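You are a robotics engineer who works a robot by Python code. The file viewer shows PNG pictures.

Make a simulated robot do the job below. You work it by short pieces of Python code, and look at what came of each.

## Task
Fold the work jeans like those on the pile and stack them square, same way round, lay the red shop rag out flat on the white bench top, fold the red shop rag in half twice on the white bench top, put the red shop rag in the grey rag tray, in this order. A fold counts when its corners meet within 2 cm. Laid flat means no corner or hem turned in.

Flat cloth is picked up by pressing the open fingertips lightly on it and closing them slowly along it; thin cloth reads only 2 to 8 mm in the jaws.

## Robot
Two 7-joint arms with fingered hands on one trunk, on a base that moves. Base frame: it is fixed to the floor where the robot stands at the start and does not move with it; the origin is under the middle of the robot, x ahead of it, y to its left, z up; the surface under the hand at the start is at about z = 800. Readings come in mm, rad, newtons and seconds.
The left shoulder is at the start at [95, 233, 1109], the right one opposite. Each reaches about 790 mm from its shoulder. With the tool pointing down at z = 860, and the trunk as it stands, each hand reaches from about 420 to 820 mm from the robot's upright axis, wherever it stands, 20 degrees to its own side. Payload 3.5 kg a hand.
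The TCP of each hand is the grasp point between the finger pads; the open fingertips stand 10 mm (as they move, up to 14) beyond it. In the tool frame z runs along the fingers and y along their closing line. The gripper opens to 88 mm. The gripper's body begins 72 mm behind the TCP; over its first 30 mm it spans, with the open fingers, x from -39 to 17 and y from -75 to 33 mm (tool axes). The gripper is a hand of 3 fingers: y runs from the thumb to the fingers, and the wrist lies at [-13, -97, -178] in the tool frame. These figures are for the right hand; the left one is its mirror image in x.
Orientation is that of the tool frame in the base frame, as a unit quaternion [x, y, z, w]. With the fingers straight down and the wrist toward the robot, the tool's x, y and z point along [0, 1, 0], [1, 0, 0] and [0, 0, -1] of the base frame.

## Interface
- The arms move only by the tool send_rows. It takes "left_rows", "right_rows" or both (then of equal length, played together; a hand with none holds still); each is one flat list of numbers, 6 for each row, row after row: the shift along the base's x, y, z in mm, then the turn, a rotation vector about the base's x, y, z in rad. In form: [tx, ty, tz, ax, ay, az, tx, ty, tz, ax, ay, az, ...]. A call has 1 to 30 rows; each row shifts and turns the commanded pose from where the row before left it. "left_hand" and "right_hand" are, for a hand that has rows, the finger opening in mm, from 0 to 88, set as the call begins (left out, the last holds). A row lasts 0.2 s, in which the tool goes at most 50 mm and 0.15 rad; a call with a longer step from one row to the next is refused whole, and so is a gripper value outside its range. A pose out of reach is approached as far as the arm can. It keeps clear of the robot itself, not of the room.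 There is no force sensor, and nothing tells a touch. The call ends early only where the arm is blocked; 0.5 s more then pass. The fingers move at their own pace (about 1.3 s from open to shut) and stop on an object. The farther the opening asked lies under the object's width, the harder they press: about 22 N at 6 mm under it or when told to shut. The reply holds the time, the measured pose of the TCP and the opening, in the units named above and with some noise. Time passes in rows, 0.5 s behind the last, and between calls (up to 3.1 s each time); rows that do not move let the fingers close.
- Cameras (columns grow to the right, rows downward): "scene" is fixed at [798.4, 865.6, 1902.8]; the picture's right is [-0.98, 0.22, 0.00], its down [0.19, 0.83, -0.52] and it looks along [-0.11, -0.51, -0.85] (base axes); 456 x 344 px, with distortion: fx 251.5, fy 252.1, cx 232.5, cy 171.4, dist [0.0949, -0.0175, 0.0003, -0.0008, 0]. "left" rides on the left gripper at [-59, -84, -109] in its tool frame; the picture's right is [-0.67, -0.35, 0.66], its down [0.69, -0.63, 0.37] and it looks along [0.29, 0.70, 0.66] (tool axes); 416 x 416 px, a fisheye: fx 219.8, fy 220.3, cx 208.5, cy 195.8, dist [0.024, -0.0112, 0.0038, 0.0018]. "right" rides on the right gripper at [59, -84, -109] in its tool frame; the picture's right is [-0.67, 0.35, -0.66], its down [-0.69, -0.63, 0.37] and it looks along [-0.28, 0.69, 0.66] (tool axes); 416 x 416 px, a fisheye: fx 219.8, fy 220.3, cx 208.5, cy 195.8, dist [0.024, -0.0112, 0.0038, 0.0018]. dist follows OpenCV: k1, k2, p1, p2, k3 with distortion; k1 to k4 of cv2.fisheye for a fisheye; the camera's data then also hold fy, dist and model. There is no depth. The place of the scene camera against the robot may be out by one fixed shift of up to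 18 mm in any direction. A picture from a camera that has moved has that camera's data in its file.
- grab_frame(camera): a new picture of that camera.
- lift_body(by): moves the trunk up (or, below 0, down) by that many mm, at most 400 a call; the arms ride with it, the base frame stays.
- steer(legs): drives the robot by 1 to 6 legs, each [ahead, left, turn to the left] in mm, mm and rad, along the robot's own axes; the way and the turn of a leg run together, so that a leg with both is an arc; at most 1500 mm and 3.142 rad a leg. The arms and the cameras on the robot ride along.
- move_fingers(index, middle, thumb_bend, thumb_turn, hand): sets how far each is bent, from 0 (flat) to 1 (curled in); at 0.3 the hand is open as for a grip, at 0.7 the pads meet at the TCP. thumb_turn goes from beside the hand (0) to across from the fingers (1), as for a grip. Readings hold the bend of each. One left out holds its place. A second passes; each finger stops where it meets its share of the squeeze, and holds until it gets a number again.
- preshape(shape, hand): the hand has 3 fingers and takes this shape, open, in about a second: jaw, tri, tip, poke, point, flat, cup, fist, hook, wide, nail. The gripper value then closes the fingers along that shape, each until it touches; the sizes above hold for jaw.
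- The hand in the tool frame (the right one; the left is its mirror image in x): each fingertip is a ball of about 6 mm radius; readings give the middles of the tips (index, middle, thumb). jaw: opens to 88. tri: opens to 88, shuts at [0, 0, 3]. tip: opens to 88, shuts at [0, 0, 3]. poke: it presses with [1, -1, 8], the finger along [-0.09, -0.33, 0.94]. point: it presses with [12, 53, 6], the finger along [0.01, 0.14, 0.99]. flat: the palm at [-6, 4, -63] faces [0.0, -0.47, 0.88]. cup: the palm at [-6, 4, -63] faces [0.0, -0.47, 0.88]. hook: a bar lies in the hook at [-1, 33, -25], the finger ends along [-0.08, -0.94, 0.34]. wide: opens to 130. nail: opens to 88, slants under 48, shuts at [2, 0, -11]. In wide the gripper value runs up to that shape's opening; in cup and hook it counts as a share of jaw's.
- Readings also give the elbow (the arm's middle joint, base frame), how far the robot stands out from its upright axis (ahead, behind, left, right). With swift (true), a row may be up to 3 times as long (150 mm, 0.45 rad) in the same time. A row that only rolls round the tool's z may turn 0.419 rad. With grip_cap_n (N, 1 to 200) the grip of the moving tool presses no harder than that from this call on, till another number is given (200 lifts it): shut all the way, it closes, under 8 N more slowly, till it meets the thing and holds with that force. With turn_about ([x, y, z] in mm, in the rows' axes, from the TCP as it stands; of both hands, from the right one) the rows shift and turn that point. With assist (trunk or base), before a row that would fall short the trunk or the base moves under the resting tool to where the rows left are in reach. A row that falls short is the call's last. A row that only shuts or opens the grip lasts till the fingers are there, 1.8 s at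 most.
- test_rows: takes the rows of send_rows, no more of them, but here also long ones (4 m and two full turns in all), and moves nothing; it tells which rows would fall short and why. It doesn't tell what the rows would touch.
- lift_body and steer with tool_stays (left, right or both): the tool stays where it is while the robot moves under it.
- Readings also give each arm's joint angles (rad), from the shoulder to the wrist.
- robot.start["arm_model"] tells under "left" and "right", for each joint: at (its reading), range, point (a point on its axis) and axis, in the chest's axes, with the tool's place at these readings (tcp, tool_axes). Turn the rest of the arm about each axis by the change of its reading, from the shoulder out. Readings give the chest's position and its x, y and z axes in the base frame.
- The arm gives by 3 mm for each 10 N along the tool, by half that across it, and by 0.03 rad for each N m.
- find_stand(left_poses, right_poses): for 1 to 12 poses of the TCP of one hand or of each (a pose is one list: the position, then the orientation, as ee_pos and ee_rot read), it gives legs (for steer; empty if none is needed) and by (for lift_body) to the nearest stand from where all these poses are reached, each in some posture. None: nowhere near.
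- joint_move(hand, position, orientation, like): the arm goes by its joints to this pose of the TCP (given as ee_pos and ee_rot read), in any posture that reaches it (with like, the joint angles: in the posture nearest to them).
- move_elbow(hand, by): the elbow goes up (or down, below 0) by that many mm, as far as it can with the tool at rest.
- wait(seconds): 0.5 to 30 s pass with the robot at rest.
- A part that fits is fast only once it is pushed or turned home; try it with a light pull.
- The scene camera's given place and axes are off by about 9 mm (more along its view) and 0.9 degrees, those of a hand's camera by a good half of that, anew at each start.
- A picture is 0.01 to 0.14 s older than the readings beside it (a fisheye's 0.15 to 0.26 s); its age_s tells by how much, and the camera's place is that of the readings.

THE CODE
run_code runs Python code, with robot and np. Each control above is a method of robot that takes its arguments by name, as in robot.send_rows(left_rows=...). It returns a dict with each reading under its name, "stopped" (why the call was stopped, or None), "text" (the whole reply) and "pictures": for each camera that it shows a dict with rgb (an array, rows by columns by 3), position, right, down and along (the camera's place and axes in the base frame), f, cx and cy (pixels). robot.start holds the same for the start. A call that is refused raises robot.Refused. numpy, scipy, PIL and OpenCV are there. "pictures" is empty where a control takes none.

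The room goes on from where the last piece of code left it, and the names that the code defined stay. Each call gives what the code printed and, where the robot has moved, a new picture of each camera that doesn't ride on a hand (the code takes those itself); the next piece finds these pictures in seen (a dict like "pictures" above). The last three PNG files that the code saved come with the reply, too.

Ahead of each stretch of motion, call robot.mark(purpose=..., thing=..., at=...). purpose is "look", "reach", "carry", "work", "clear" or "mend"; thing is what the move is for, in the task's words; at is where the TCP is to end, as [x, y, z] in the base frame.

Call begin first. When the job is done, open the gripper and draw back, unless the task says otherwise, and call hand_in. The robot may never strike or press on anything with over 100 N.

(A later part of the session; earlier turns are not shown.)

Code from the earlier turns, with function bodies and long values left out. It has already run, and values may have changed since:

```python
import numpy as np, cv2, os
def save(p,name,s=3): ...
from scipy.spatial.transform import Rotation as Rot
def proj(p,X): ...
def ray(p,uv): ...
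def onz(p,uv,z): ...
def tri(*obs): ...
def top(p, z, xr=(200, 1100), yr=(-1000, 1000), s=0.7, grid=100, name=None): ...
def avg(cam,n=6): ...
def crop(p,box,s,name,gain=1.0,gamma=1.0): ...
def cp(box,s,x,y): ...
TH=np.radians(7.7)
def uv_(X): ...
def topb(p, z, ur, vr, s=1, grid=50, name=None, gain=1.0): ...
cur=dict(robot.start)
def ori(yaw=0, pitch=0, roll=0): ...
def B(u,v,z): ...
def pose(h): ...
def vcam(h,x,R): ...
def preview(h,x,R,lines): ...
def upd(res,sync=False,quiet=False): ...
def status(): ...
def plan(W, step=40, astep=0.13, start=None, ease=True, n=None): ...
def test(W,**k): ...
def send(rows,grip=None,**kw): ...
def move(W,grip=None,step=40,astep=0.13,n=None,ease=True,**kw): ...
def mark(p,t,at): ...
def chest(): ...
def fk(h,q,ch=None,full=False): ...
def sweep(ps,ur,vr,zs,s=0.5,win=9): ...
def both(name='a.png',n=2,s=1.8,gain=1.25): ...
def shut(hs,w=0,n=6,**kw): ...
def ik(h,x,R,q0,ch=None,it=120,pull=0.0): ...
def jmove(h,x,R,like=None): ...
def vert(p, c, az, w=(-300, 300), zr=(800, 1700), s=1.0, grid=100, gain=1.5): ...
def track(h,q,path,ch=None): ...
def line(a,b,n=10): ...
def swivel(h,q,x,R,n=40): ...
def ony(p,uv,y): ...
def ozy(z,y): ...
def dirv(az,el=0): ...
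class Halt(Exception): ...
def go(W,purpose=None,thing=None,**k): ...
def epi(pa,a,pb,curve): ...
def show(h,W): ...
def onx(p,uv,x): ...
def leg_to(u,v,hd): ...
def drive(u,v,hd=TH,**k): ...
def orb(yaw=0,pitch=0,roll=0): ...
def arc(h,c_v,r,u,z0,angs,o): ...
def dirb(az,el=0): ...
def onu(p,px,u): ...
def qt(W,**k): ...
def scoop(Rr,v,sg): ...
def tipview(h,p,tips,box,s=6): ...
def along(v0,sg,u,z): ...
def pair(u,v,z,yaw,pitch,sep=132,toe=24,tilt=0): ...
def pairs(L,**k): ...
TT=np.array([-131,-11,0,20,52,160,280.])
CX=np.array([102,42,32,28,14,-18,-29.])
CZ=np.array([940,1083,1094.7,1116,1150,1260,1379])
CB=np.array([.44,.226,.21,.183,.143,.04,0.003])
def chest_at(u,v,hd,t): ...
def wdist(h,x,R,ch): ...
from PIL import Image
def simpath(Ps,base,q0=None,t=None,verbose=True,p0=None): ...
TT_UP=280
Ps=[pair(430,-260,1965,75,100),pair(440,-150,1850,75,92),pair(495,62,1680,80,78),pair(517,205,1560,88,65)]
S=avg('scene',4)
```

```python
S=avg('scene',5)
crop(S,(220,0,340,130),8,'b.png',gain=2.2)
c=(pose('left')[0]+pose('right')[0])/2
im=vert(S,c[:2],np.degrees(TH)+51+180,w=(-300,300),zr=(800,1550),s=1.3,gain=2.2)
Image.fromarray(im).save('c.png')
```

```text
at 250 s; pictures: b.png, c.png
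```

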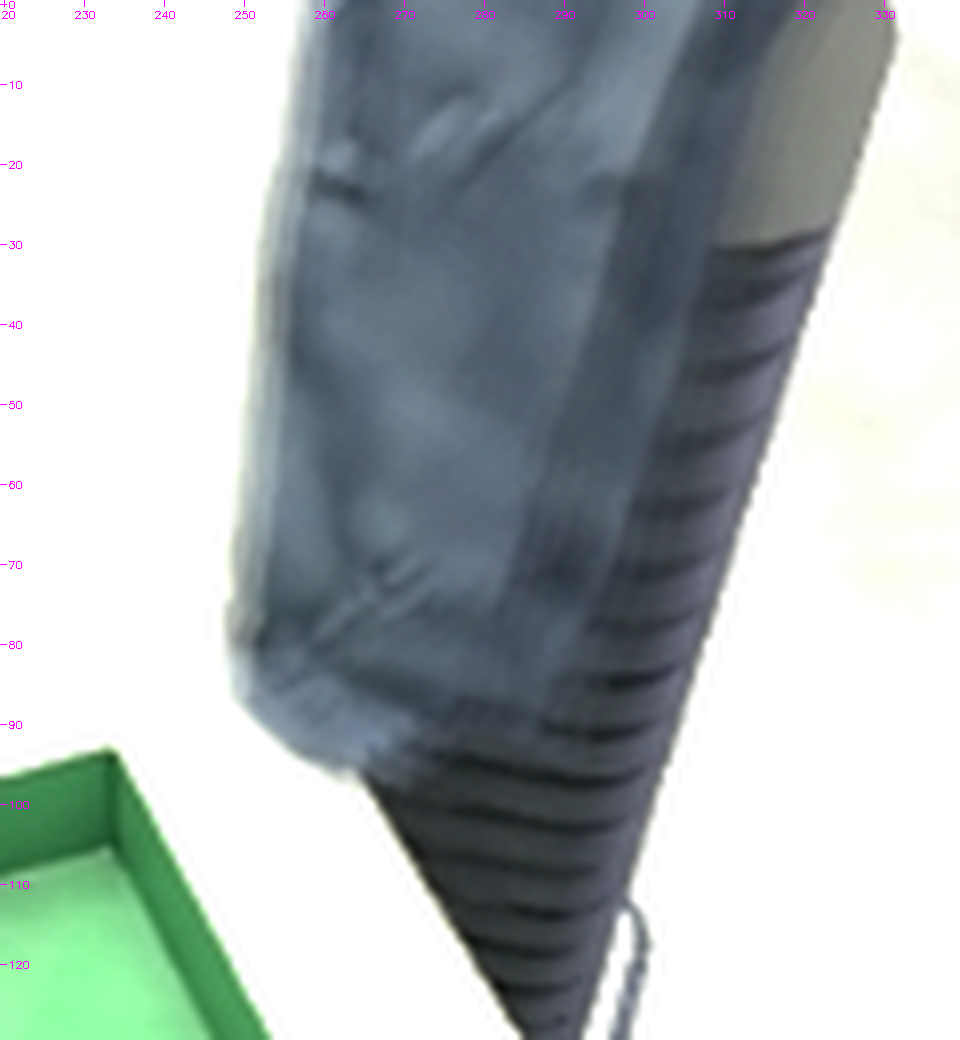

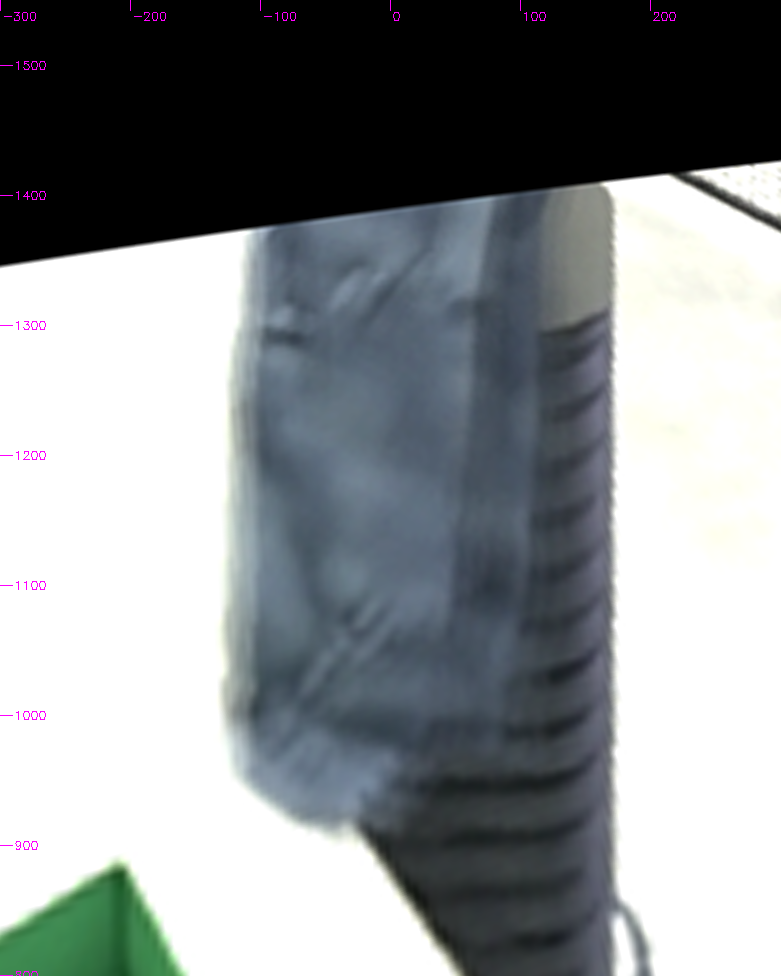

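```python
fr=[avg('scene',1) for i in range(4)]
ims=[vert(f,c[:2],np.degrees(TH)+51+180,w=(-200,200),zr=(850,1420),s=1.2,gain=2.4) for f in fr]
Image.fromarray(np.hstack(ims)).save('c.png')
crop(fr[-1],(235,0,325,115),9,'b.png',gain=2.6)
```

```text
at 254 s; pictures: c.png, b.png
```

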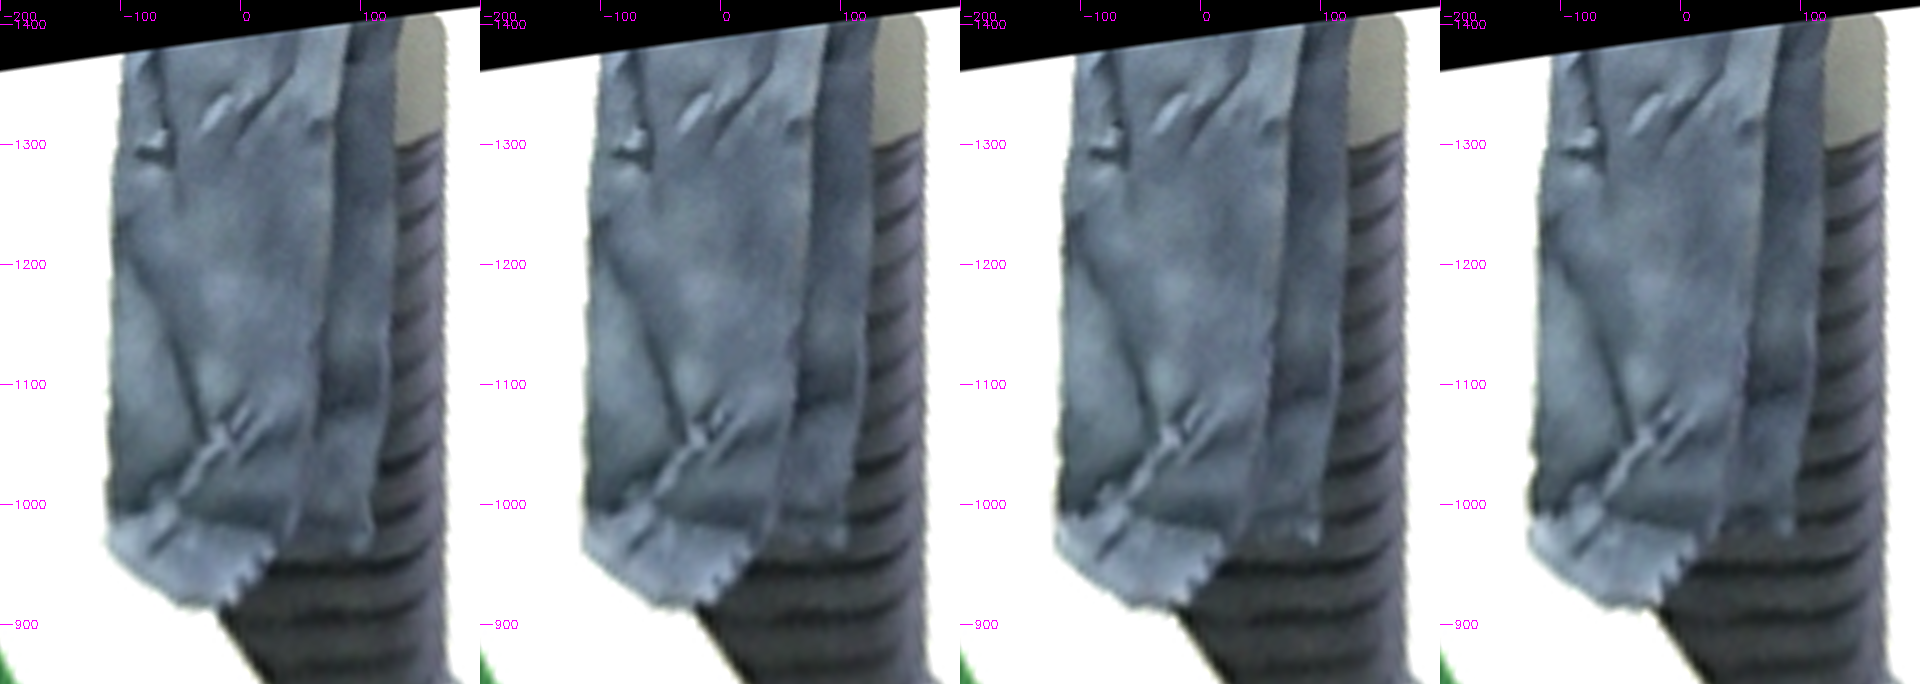

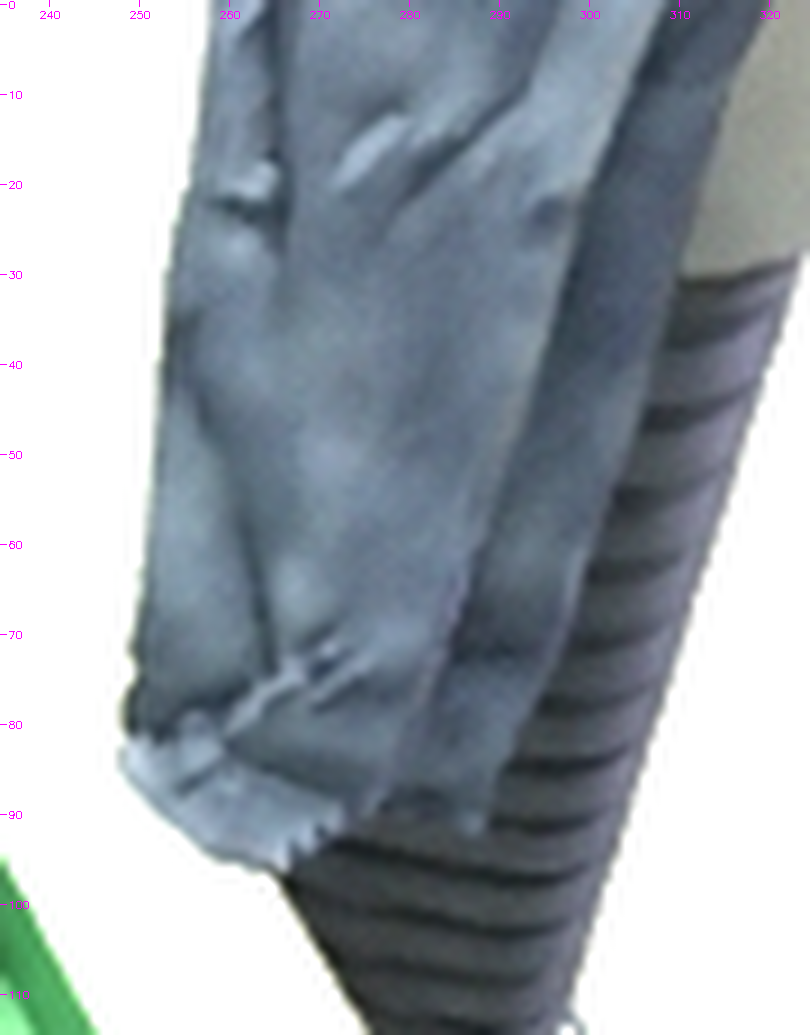

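```python
Ps=[pair(375,-225,1910,80,97),pair(380,-200,1825,85,90),pair(380,-125,1795,85,88),pair(385,-60,1765,85,85)]
simpath(Ps,(60.3,-537.2,51.3))
W=pairs(Ps);print(qt(W,step=25))
```

```text
left [ 310. -214. 1910.] [ 2.02  0.13 -0.1   1.34 -0.09 -1.34  0.77] 0 0.0 wd 495 elb [ 130. -234. 1538.]
left [ 314. -194. 1825.] [ 1.82  0.02 -0.12  1.56 -0.18 -1.55  0.82] 0 0.0 wd 455 elb [ 153. -228. 1473.]
left [ 314. -119. 1795.] [ 1.68  0.12 -0.11  1.59 -0.15 -1.43  0.82] 0 0.0 wd 448 elb [ 134. -189. 1442.]
left [ 319.  -54. 1765.] [ 1.58  0.19 -0.09  1.55 -0.14 -1.32  0.84] 0 0.0 wd 455 elb [ 116. -164. 1419.]
right [ 440. -236. 1910.] [ 1.82  0.57  0.04  1.09  1.53 -0.69 -0.05] 0 0.0 wd 529 elb [ 468. -478. 1522.]
right [ 446. -206. 1825.] [ 1.62  0.55  0.04  1.26  1.61 -0.75  0.  ] 0 0.0 wd 505 elb [ 488. -473. 1462.]
right [ 446. -131. 1795.] [ 1.66  0.4   0.05  1.04  1.68 -0.71 -0.28] 0 0.0 wd 536 elb [ 457. -442. 1462.]
right [ 451.  -66. 1765.] [ 1.76  0.29  0.14  0.69  1.82 -0.73 -0.63] 0 0.0 wd 570 elb [ 423. -422. 1484.]
every row is in reach
at 257 s; pictures: scene
```

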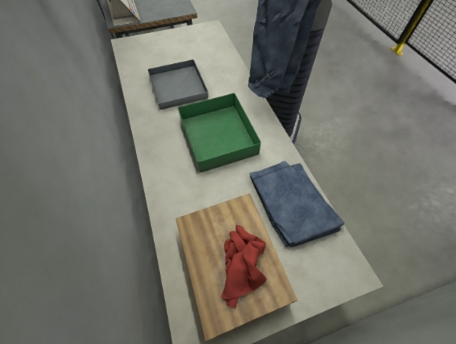

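```python
go(pairs([pair(378,-222,1875,84,94)]),'carry','work jeans',step=15,astep=0.06)
status()
fr=[avg('scene',1) for i in range(3)]
c=(pose('left')[0]+pose('right')[0])/2
ims=[vert(f,c[:2],np.degrees(TH)+84+180,w=(-220,220),zr=(750,1420),s=1.2,gain=2.0) for f in fr]
Image.fromarray(np.hstack(ims)).save('c.png')
crop(fr[-1],(225,0,325,130),8,'b.png',gain=2.2)
```

```text
left [ 340.8 -175.3 1874.3] bench [ 314.2 -219.4 1874.3] w 0.1 err [ 2.4 -4.  -0.7] 0.001 elbow [157.4, -202.0, 1532.5] q [ 1.98  0.16 -0.24  1.44 -0.03 -1.57  0.93]
right [ 474.4 -171.  1875.5] bench [ 447.2 -233.  1875.5] w 0.3 err [ 4.1 -3.6  0.5] 0.005 elbow [541.0, -408.3, 1494.8] q [ 1.73  0.56  0.08  1.19  1.6  -0.76 -0.01]
t 262.3 base [131.7, -524.4, 1.03] trunk [-454.0, 0.0] chest [117.0, -547.5, 1379.5]
at 263 s; pictures: scene, c.png, b.png
```

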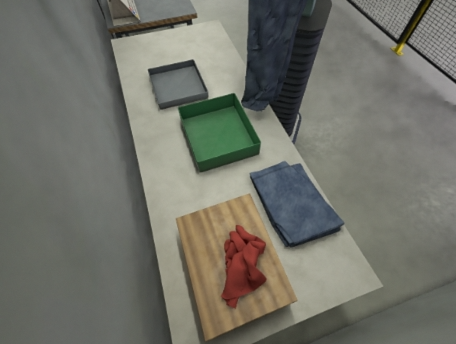

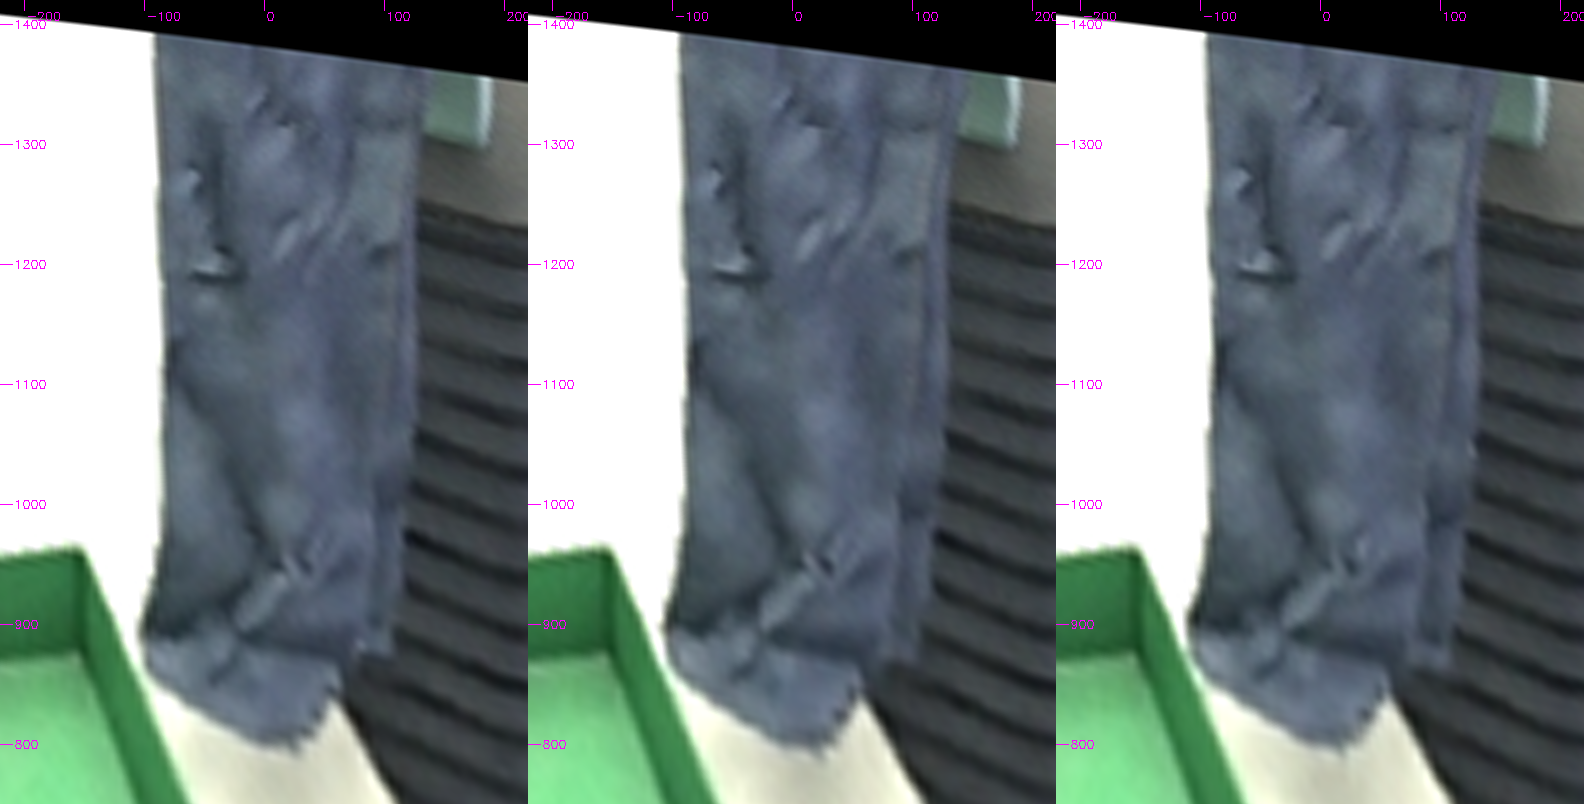

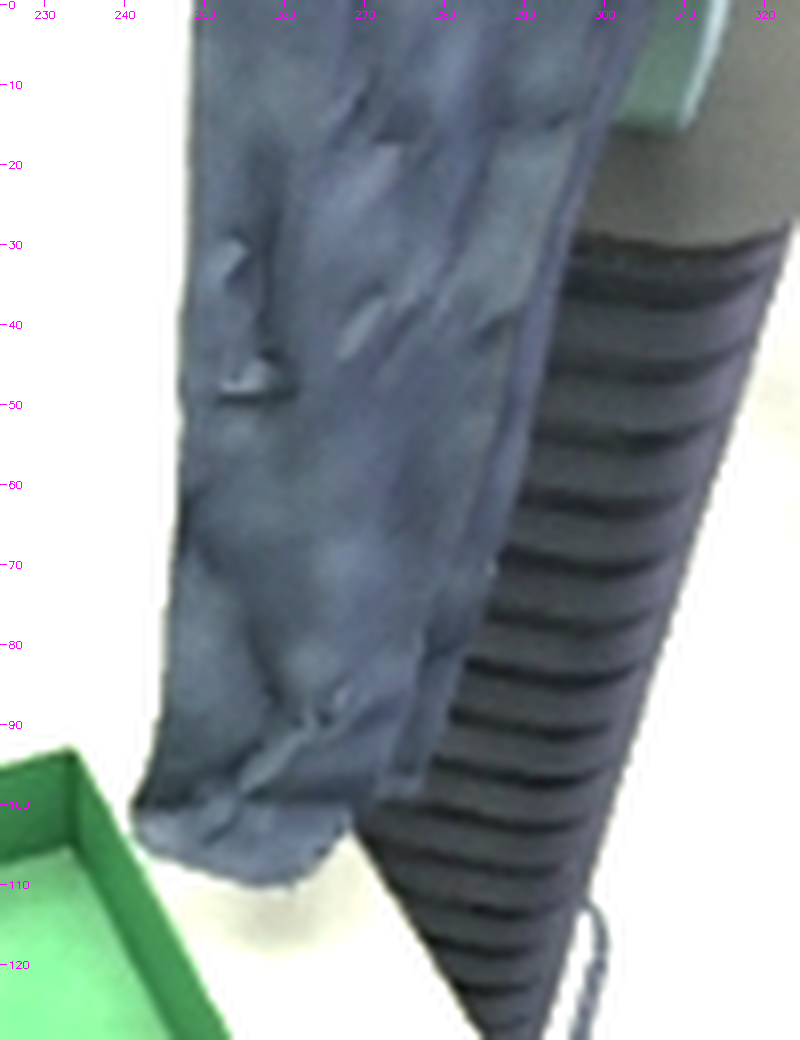

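```python
go(pairs([pair(380,-195,1828,85,90),pair(382,-125,1795,85,88),pair(386,-60,1750,85,85)]),'work','work jeans',step=20,astep=0.06)
status()
S=avg('scene',3)
crop(S,(225,20,325,150),8,'b.png',gain=2.0)
topb(S,803,(200,650),(-350,250),s=1.5,name='c.png',gain=1.8)
```

```text
left [ 326.4  -14.1 1749.8] bench [ 321.6  -57.7 1749.8] w 0.1 err [ 1.8 -3.3 -0.2] 0.003 elbow [96.1, -120.4, 1435.0] q [ 1.58  0.37 -0.31  1.62  0.01 -1.48  1.1 ]
right [ 458.1   -6.2 1749.4] bench [ 453.1  -67.5 1749.4] w 0.3 err [ 1.6 -1.6 -0.6] 0.005 elbow [485.9, -357.8, 1457.0] q [ 1.67  0.29  0.12  0.84  1.76 -0.72 -0.54]
t 268.3 base [131.7, -524.4, 1.03] trunk [-454.0, 0.0] chest [116.7, -545.7, 1379.4]
at 269 s; pictures: scene, b.png, c.png
```

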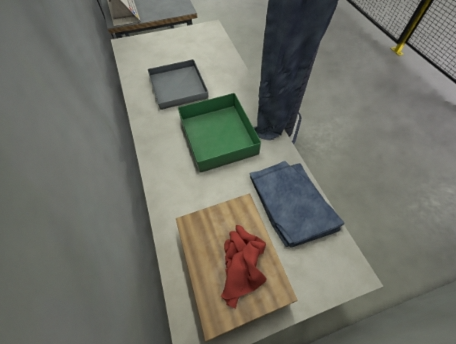

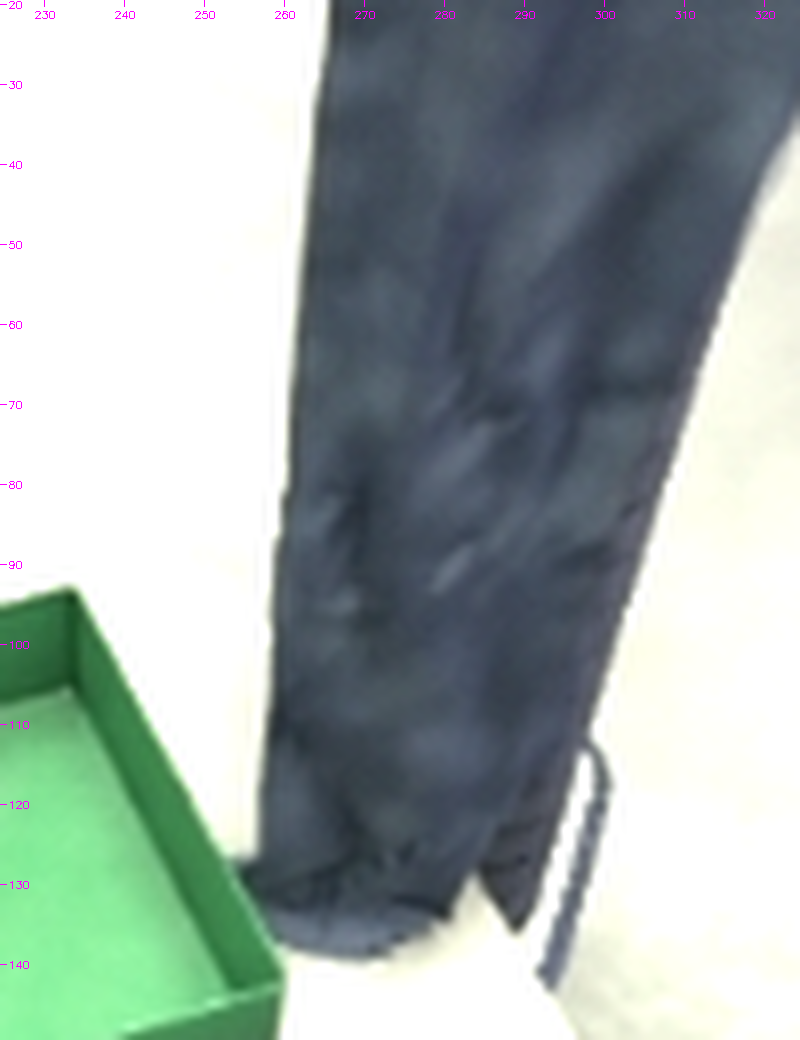

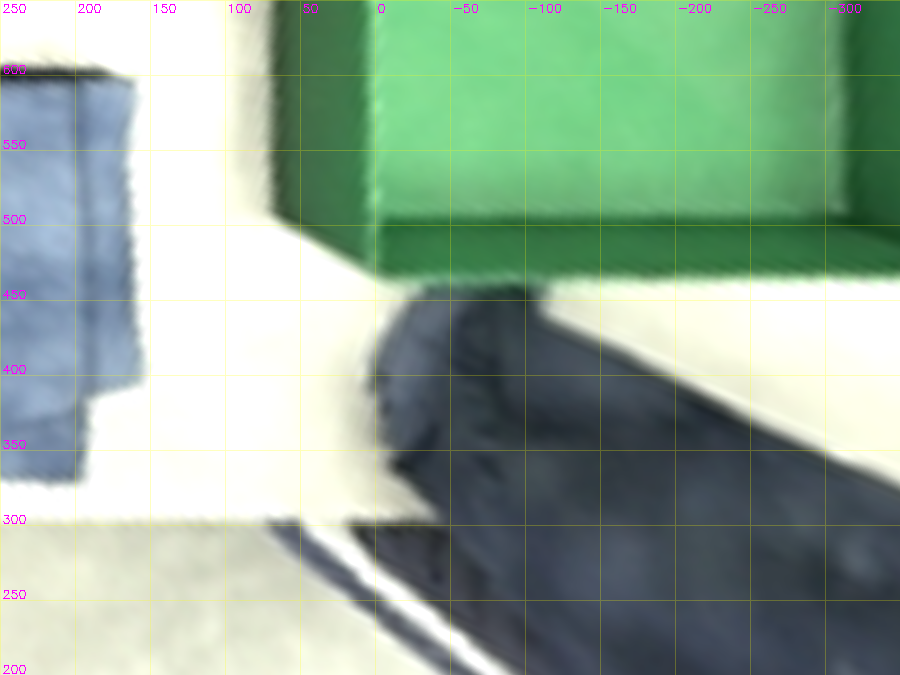

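```python
c=(pose('left')[0]+pose('right')[0])/2
S2=avg('scene',4)
im=vert(S2,c[:2],np.degrees(TH)+85+180,w=(-250,250),zr=(680,1480),s=1.3,gain=2.6)
c0=B(380.7,-226,0)
im0=vert(fr[-1],c0[:2],np.degrees(TH)+84+180,w=(-250,250),zr=(805,1605),s=1.3,gain=2.2)
Image.fromarray(np.hstack([im0,im])).save('c.png')
crop(S2,(245,105,300,150),18,'b.png',gain=3.0)
print(uv_(onz(fr[-1],(257,115),800)))
```

```text
[ 402.6 -193.8  800. ]
at 272 s; pictures: c.png, b.png
```

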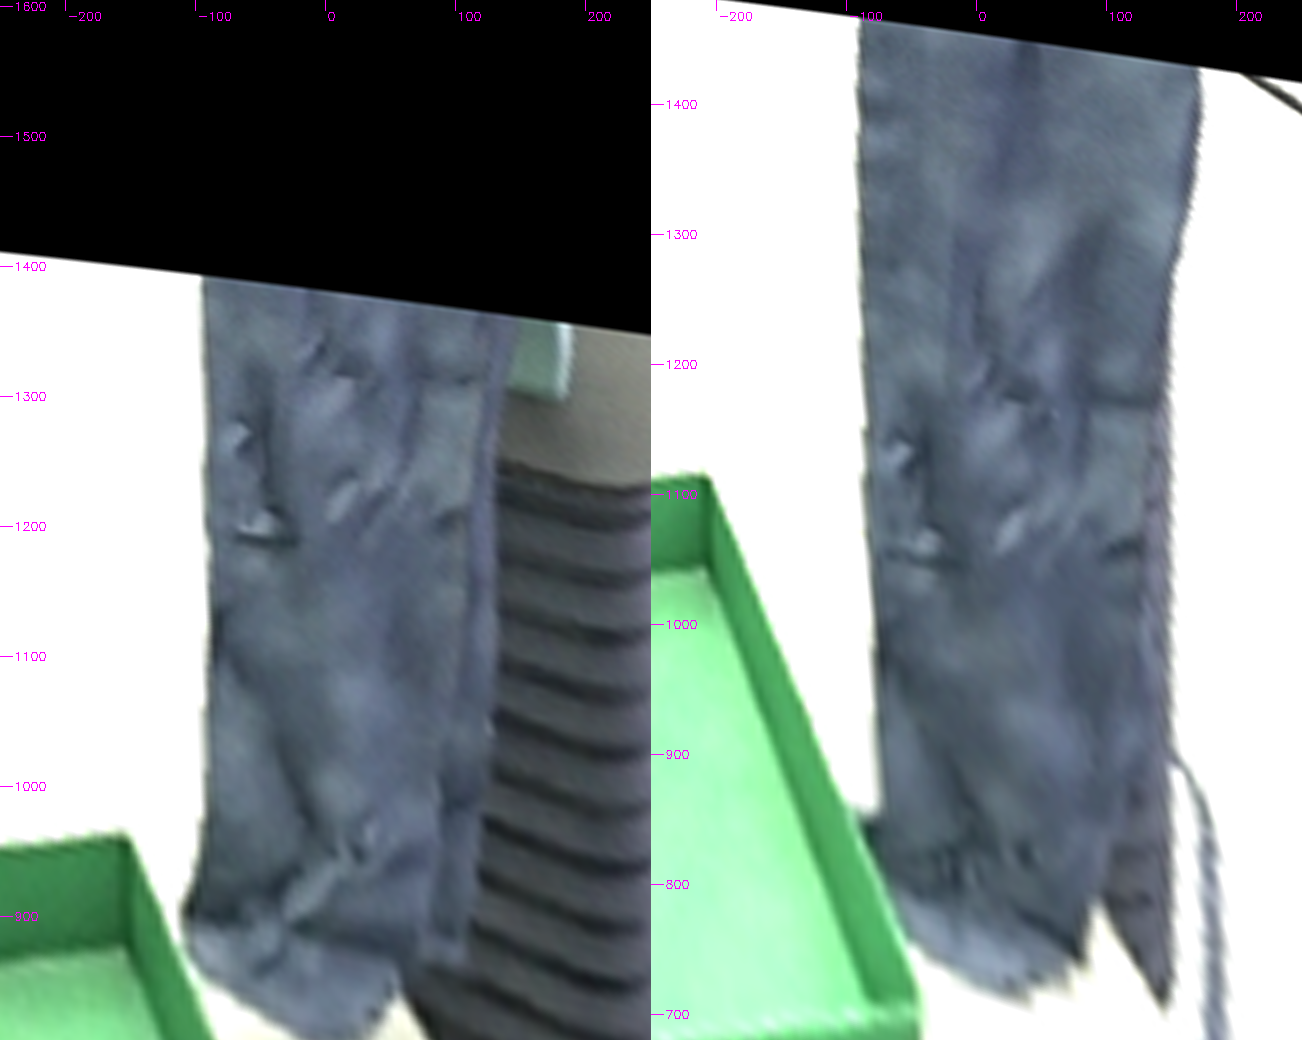

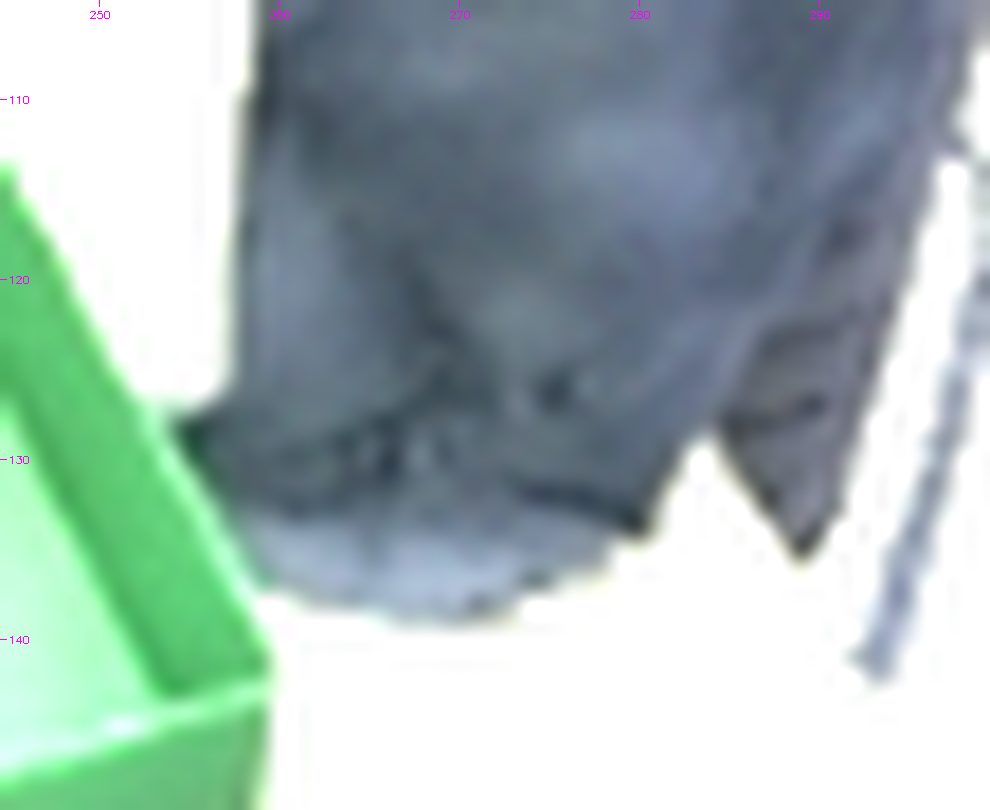

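```python
Pa=pair(386,-60,1750,85,85)
Ps=[Pa,pair(420,100,1700,86,80),pair(478,270,1545,88,66)]
for base in [(50,-200,50),(40,-160,50),(40,-220,55),(30,-150,45)]:
    print(base);simpath(Ps,base)
```

```text
(50, -200, 50)
left [ 320.  -54. 1750.] [ 1.99 -0.31 -0.34  1.55 -0.16 -2.18  1.2 ] 0 0.0 wd 459 elb [ 183.   -5. 1472.]
left [ 354.  105. 1700.] [ 1.66 -0.05 -0.4   1.67 -0.13 -1.97  1.24] 0 0.0 wd 433 elb [ 161.  101. 1415.]
left [ 412.  272. 1545.] [ 1.33  0.09 -0.45  1.5  -0.19 -1.7   1.49] 0 0.0 wd 464 elb [ 118.  156. 1328.]
right [ 452.  -66. 1750.] [ 1.18  0.93  0.3   1.85  1.83 -0.96  0.49] 0 0.0 wd 391 elb [ 547. -282. 1385.]
right [ 486.   95. 1700.] [ 1.27  0.63  0.11  1.53  1.78 -0.92  0.09] 0 0.0 wd 458 elb [ 515. -190. 1370.]
right [ 544.  268. 1545.] [ 1.42  0.36  0.11  0.71  1.98 -1.08 -0.57] 0 0.0 wd 569 elb [ 462. -117. 1388.]
(40, -160, 50)
left [ 320.  -54. 1750.] [ 2.09 -0.38 -0.32  1.42 -0.18 -2.21  1.27] 0 0.0 wd 484 elb [ 172.    2. 1481.]
left [ 354.  105. 1700.] [ 1.72 -0.14 -0.42  1.6  -0.16 -2.03  1.28] 0 0.0 wd 446 elb [ 163.  112. 1423.]
left [ 412.  272. 1545.] [ 1.35  0.01 -0.48  1.5  -0.21 -1.79  1.52] 0 0.0 wd 464 elb [ 123.  175. 1330.]
right [ 452.  -66. 1750.] [ 1.13  1.01  0.4   1.85  1.96 -1.01  0.48] 0 0.0 wd 391 elb [ 540. -270. 1382.]
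right [ 486.   95. 1700.] [ 1.22  0.71  0.16  1.59  1.84 -0.96  0.15] 0 0.0 wd 445 elb [ 516. -176. 1364.]
right [ 544.  268. 1545.] [ 1.31  0.43  0.1   0.94  1.97 -1.11 -0.42] 0 0.0 wd 548 elb [ 470. -101. 1358.]
(40, -220, 55)
left [ 320.  -54. 1750.] [ 1.99 -0.3  -0.34  1.52 -0.14 -2.1   1.24] 0 0.0 wd 465 elb [ 155.  -12. 1471.]
left [ 354.  105. 1700.] [ 1.69 -0.06 -0.42  1.57 -0.12 -1.86  1.29] 0 0.0 wd 453 elb [ 127.   84. 1422.]
left [ 412.  272. 1545.] [ 1.41  0.05 -0.49  1.31 -0.2  -1.58  1.55] 0 0.0 wd 496 elb [  93.  128. 1350.]
right [ 452.  -66. 1750.] [ 1.15  0.99  0.34  1.85  1.82 -0.98  0.49] 0 0.0 wd 391 elb [ 546. -278. 1384.]
right [ 486.   95. 1700.] [ 1.24  0.69  0.14  1.52  1.76 -0.93  0.1 ] 0 0.0 wd 459 elb [ 513. -188. 1369.]
right [ 544.  268. 1545.] [ 1.41  0.44  0.15  0.7   1.96 -1.09 -0.58] 0 0.0 wd 571 elb [ 460. -117. 1390.]
(30, -150, 45)
left [ 320.  -54. 1750.] [ 2.08 -0.37 -0.32  1.38 -0.23 -2.22  1.26] 0 0.0 wd 491 elb [ 176.    3. 1481.]
left [ 354.  105. 1700.] [ 1.71 -0.12 -0.42  1.61 -0.2  -2.06  1.25] 0 0.0 wd 446 elb [ 175.  116. 1421.]
left [ 412.  272. 1545.] [ 1.32  0.03 -0.45  1.54 -0.24 -1.84  1.49] 0 0.0 wd 455 elb [ 135.  184. 1322.]
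right [ 452.  -66. 1750.] [ 1.18  0.93  0.34  1.77  2.02 -1.01  0.37] 0 0.0 wd 408 elb [ 517. -275. 1382.]
right [ 486.   95. 1700.] [ 1.28  0.63  0.14  1.49  1.92 -0.99  0.04] 0 0.0 wd 464 elb [ 493. -180. 1370.]
right [ 544.  268. 1545.] [ 1.42  0.36  0.12  0.73  2.05 -1.16 -0.54] 0 0.0 wd 568 elb [ 447. -102. 1386.]
at 272 s; pictures: none, as the robot has not moved
```

```python
def simbase(P,b0,b1,q0=None,t0=280,t1=280,n=8):
    q0=q0 or {h:np.array(cur[h+'_joint angles']) for h in('left','right')};out={}
    for h in P:
        q=q0[h]
        for s in np.linspace(0,1,n+1)[1:]:
            b=np.array(b0)*(1-s)+np.array(b1)*s;ch=chest_at(*b,t0*(1-s)+t1*s)
            q,e,a=ik(h,*P[h],q,ch)
        out[h]=q;pts=fk(h,q,ch,True)[2]
        print(' base->',h,q.round(2),round(e),round(a,2),'wd',round(wdist(h,*P[h],ch)),'elb',uv_(pts[3]).round(),'wr',uv_(pts[5]).round())
    return out
b0=(60.3,-537.2,51.3)
Ps=[pair(415,80,1725,86,82),pair(445,170,1635,87,75),pair(478,270,1540,88,66)]
for base in [(50,-190,58),(60,-190,62),(40,-170,58)]:
    print(base);q=simbase(Pa,b0,base);simpath(Ps,base,q0=q)
```

```text
(50, -190, 58)
 base-> left [ 2.06 -0.38 -0.31  1.5  -0.13 -2.14  1.26] 0 0.0 wd 470 elb [ 159.   -6. 1476.] wr [ 222. -211. 1667.]
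 base-> right [ 1.06  1.11  0.47  1.93  1.86 -1.02  0.6 ] 0 0.0 wd 372 elb [ 566. -264. 1385.] wr [ 521. -238. 1667.]
left [ 349.   85. 1725.] [ 1.8  -0.16 -0.4   1.55 -0.11 -1.92  1.28] 0 0.0 wd 458 elb [ 138.   84. 1444.]
left [ 379.  174. 1635.] [ 1.55 -0.09 -0.48  1.55 -0.16 -1.82  1.4 ] 0 0.0 wd 456 elb [ 120.  121. 1381.]
left [ 412.  272. 1540.] [ 1.41 -0.03 -0.52  1.37 -0.19 -1.64  1.56] 0 0.0 wd 487 elb [  98.  143. 1342.]
right [ 481.   75. 1725.] [ 1.19  0.85  0.21  1.69  1.74 -0.94  0.3 ] 0 0.0 wd 426 elb [ 544. -178. 1375.]
right [ 511.  166. 1635.] [ 1.12  0.69  0.15  1.51  1.8  -0.96  0.02] 0 0.0 wd 461 elb [ 523. -146. 1334.]
right [ 544.  268. 1540.] [ 1.2   0.53  0.11  1.09  1.9  -1.05 -0.33] 0 0.0 wd 530 elb [ 493. -103. 1337.]
(60, -190, 62)
 base-> left [ 2.09 -0.38 -0.31  1.52 -0.07 -2.17  1.3 ] 0 0.0 wd 466 elb [ 156.   -4. 1480.] wr [ 222. -211. 1667.]
 base-> right [ 1.01  1.18  0.55  1.98  1.84 -1.05  0.7 ] 0 0.0 wd 359 elb [ 583. -252. 1387.] wr [ 521. -238. 1667.]
left [ 349.   85. 1725.] [ 1.83 -0.16 -0.41  1.55 -0.05 -1.93  1.32] 0 0.0 wd 457 elb [ 130.   85. 1450.]
left [ 379.  174. 1635.] [ 1.58 -0.1  -0.51  1.54 -0.11 -1.82  1.44] 0 0.0 wd 457 elb [ 112.  120. 1388.]
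left [ 412.  272. 1540.] [ 1.44 -0.04 -0.56  1.35 -0.14 -1.64  1.6 ] 0 0.0 wd 490 elb [  91.  140. 1351.]
right [ 481.   75. 1725.] [ 1.14  0.93  0.25  1.77  1.69 -0.95  0.4 ] 1 0.0 wd 409 elb [ 563. -169. 1372.]
right [ 511.  166. 1635.] [ 1.05  0.76  0.19  1.62  1.75 -0.95  0.12] 0 0.0 wd 441 elb [ 542. -140. 1327.]
right [ 544.  268. 1540.] [ 1.1   0.6   0.13  1.24  1.84 -1.02 -0.22] 1 0.0 wd 508 elb [ 514.  -99. 1319.]
(40, -170, 58)
 base-> left [ 2.13 -0.38 -0.33  1.42 -0.07 -2.19  1.35] 0 0.0 wd 485 elb [1.470e+02 1.000e+00 1.489e+03] wr [ 222. -211. 1667.]
 base-> right [ 1.02  1.14  0.53  1.91  1.94 -1.05  0.58] 0 0.0 wd 377 elb [ 557. -257. 1383.] wr [ 521. -238. 1667.]
left [ 349.   85. 1725.] [ 1.86 -0.16 -0.44  1.49 -0.06 -1.98  1.36] 0 0.0 wd 468 elb [ 130.   95. 1458.]
left [ 379.  174. 1635.] [ 1.61 -0.1  -0.53  1.51 -0.11 -1.89  1.48] 0 0.0 wd 464 elb [ 114.  134. 1394.]
left [ 412.  272. 1540.] [ 1.45 -0.03 -0.58  1.35 -0.14 -1.72  1.64] 0 0.0 wd 491 elb [  94.  159. 1354.]
right [ 481.   75. 1725.] [ 1.16  0.89  0.25  1.69  1.8  -0.97  0.29] 0 0.0 wd 425 elb [ 539. -171. 1373.]
right [ 511.  166. 1635.] [ 1.09  0.72  0.19  1.54  1.85 -0.99  0.03] 0 0.0 wd 457 elb [ 519. -138. 1332.]
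right [ 544.  268. 1540.] [ 1.16  0.56  0.14  1.14  1.92 -1.08 -0.29] 0 0.0 wd 523 elb [ 491.  -95. 1330.]
at 272 s; pictures: none, as the robot has not moved
```

```python
mark('work','work jeans',B(392,65,1750))
drive(66,-412,TH+np.radians(51.3))
S=avg('scene',2)
crop(S,(235,60,345,190),7,'b.png',gain=2.2)
drive(55,-165,TH+np.radians(59),tool_stays='both')
status()
S=avg('scene',3)
crop(S,(235,0,385,200),5,'c.png',gain=2.2)
```

```text
base at [  64.9 -411.5    0. ] 1.029 chest axes: [[0.5156, 0.8568, -0.0085], [-0.8568, 0.5156, -0.0034], [0.0015, 0.0091, 1.0]]
base at [  58.7 -209.8    0. ] 1.141 cut short: leg 1
left [ 314.1  115.2 1748.5] bench [ 326.7   72.1 1748.5] w 0.1 err [0. 0. 0.] 0.0 elbow [127.2, 101.0, 1453.1] q [ 1.81 -0.09 -0.35  1.66 -0.06 -1.91  1.16]
right [ 444.5  121.7 1746.8] bench [ 456.8   61.  1746.8] w 0.3 err [0. 0. 0.] 0.0 elbow [564.7, -107.2, 1388.0] q [ 1.26  0.82  0.16  1.75  1.56 -0.89  0.43]
t 279.3 base [86.3, -200.0, 1.141] trunk [-452.0, 2.0] chest [77.4, -225.0, 1377.0]
at 280 s; pictures: scene, b.png, c.png
```

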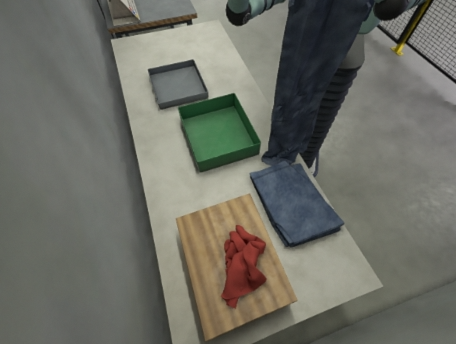

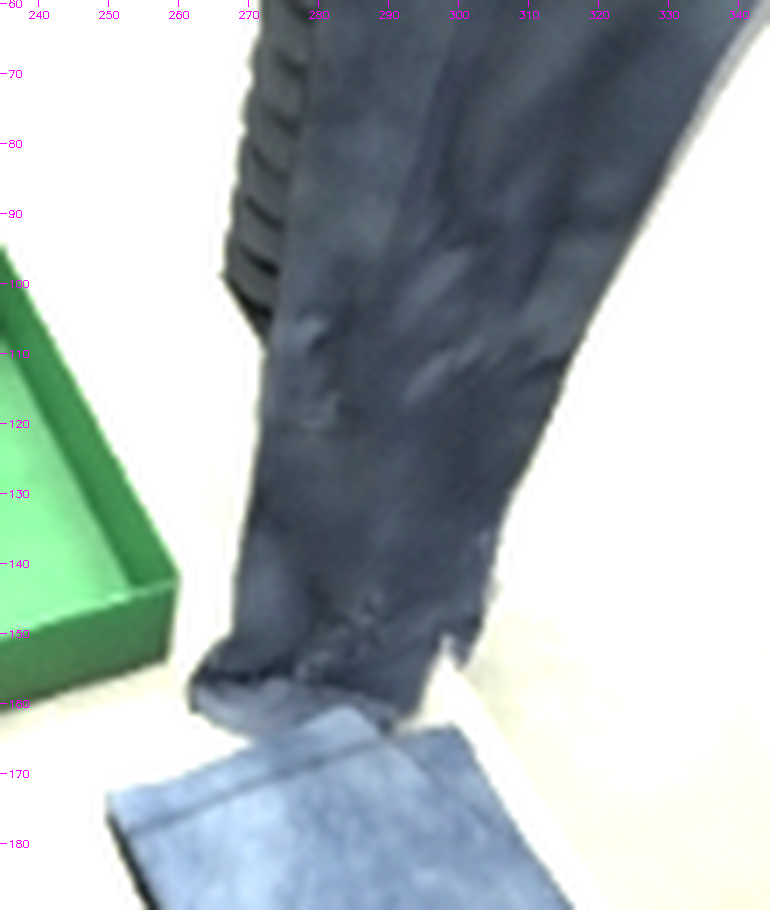

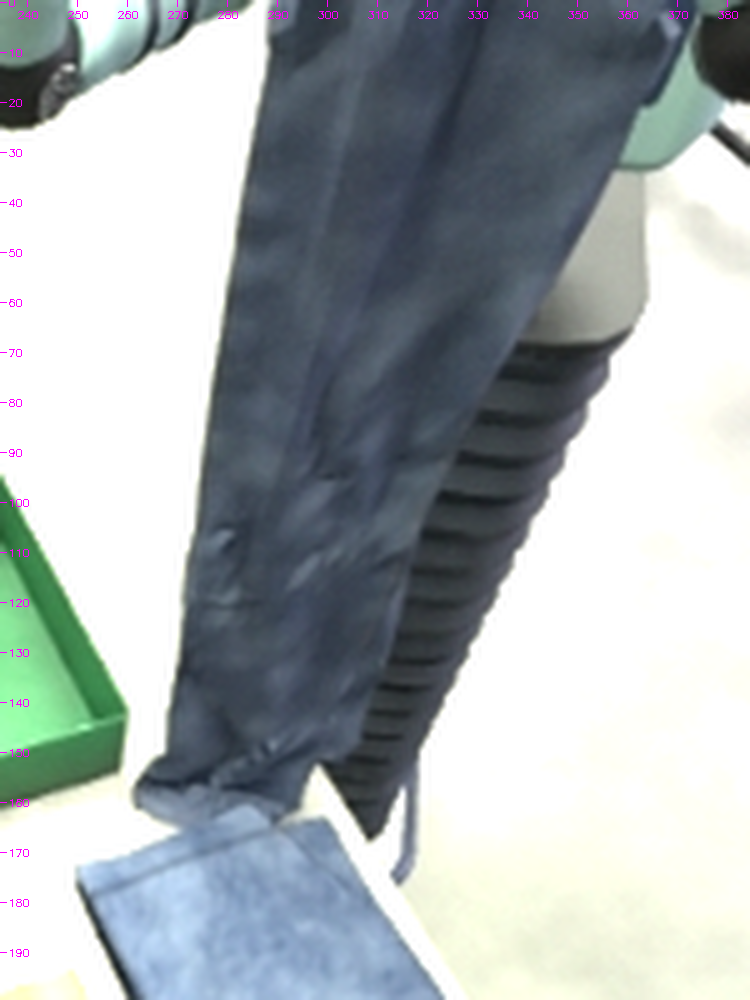

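```python
S3=avg('scene',4)
crop(S3,(250,130,320,180),16,'b.png',gain=2.6)
d=B(392,66.5,1747.6)-B(387.3,-62.6,1749.6)
def shifted(p,d):
    q=dict(p);q['position']=np.array(p['position'])+d;return q
for nm,a,b in [('crease outer',(280,134),(294,161.5)),('kink',(275.3,126),(288,149)),('pleat',(267,96),(278,120)),('streak',(281,91),(295,114.5))]:
    print(nm,tri((shifted(S2,d),a),(S3,b)))
    print('   on z800',uv_(onz(S2,a,800)),uv_(onz(S3,b,800)))
topb(S3,803,(200,650),(-200,300),s=1.8,name='c.png',gain=2.0)
```

```text
crease outer (array([ 474.1,  426.6, 1151.9]), [1.3, 1.3])
   on z800 [338.4 -16.3 800. ] [350.9 176.  800. ]
kink (array([ 441.8,  313. , 1065.1]), [0.7, 0.7])
   on z800 [337.9 -78.9 800. ] [343.5  92.6 800. ]
pleat (array([ 478.2,  248.1, 1178.8]), [3.5, 3.5])
   on z800 [ 282.8 -317.2  800. ] [ 303.9 -114.7  800. ]
streak (array([ 425.7,  263. , 1208.2]), [0.0, 0.0])
   on z800 [ 183.  -326.1  800. ] [ 192.6 -118.   800. ]
at 283 s; pictures: b.png, c.png
```

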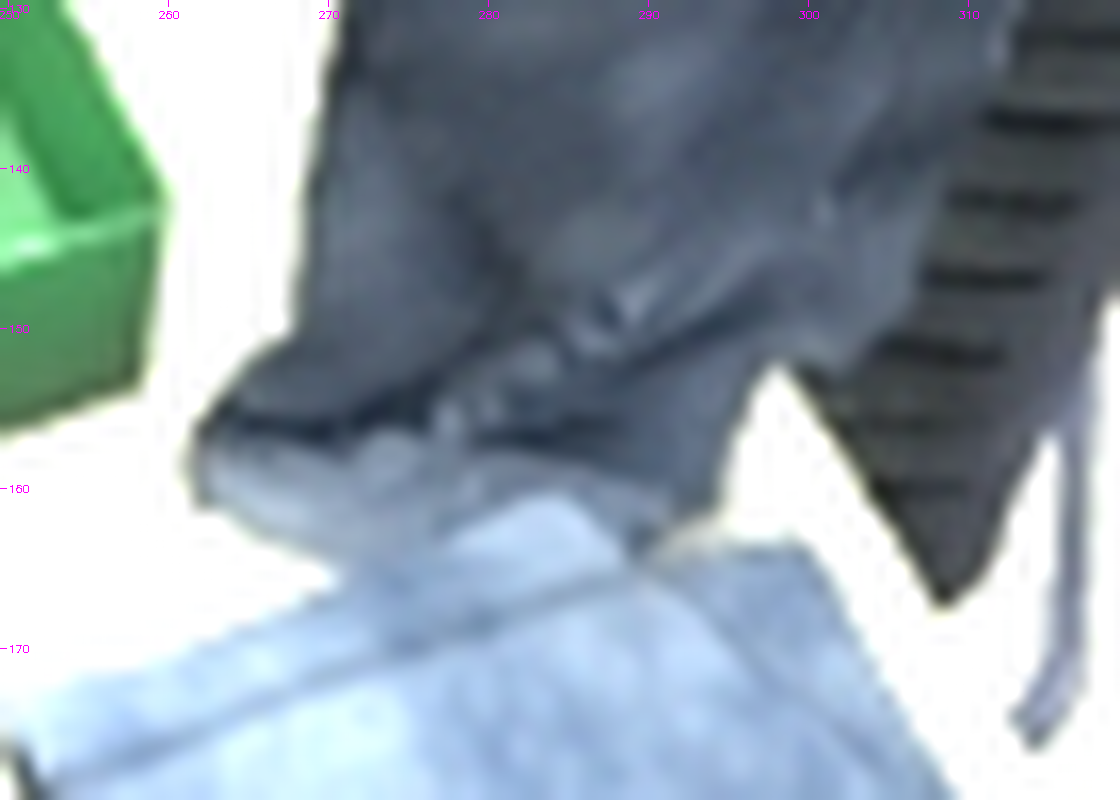

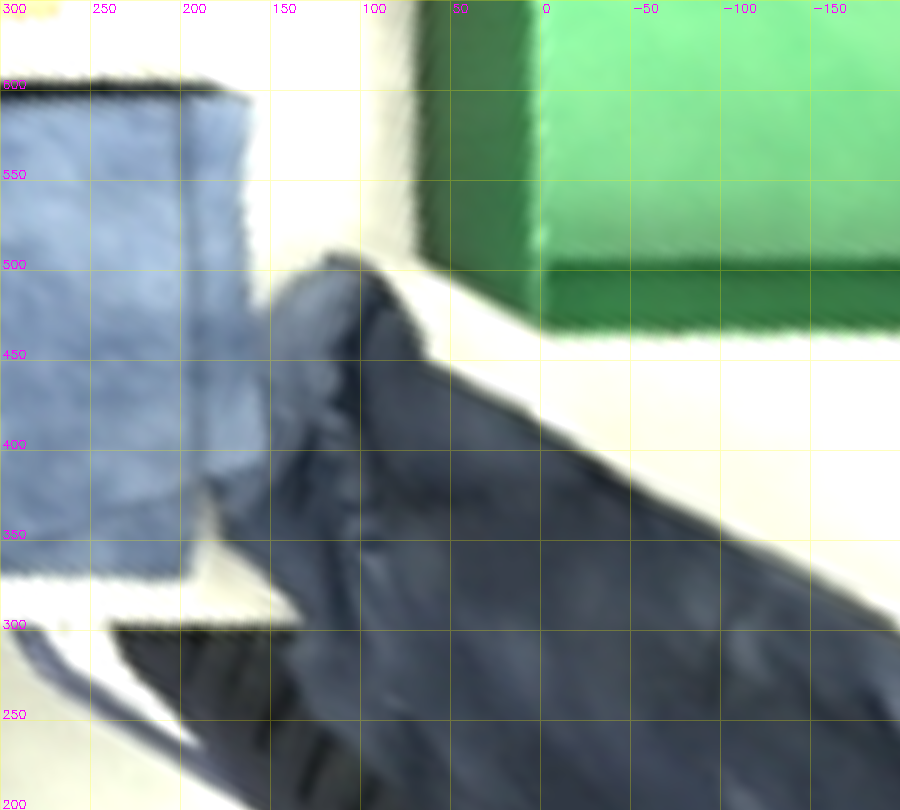

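```python
go(pairs([pair(391,35,1775,85,87),pair(390,20,1845,85,92)]),'mend','work jeans',step=18,astep=0.06)
mark('mend','work jeans',B(390,-300,1845))
hd=cur['robot x, y, heading'][2]
drive(58,-530,hd)
status()
Ps=[pair(392,-265,1790,85,88),pair(395,-205,1725,85,84),pair(398,-130,1680,85,80)]
print(qt(pairs(Ps),step=20))
fr=[avg('scene',1) for i in range(3)]
c=(pose('left')[0]+pose('right')[0])/2
ims=[vert(f,c[:2],np.degrees(TH)+85+180,w=(-220,220),zr=(720,1420),s=1.2,gain=2.2) for f in fr]
Image.fromarray(np.hstack(ims)).save('c.png')
```

```text
base at [  57.9 -527.9    0. ] 1.141 chest axes: [[0.4161, 0.9093, -0.0003], [-0.9093, 0.4161, 0.0033], [0.0031, -0.0011, 1.0]]
left [ 356.8 -253.1 1845.6] bench [ 319.7 -298.6 1845.6] w 0.1 err [0. 0. 0.] 0.0 elbow [98.8, -236.5, 1597.2] q [ 2.25  0.26 -0.68  1.42  0.46 -1.97  1.53]
right [ 488.5 -247.  1844.5] bench [ 451.  -310.2 1844.5] w 0.3 err [0. 0. 0.] 0.0 elbow [595.5, -427.3, 1459.6] q [ 1.51  0.88  0.15  1.56  1.62 -0.9   0.38]
t 288.4 base [128.1, -515.4, 1.141] trunk [-453.0, 1.0] chest [115.5, -547.1, 1379.0]
every row is in reach
at 289 s; pictures: scene, c.png
```

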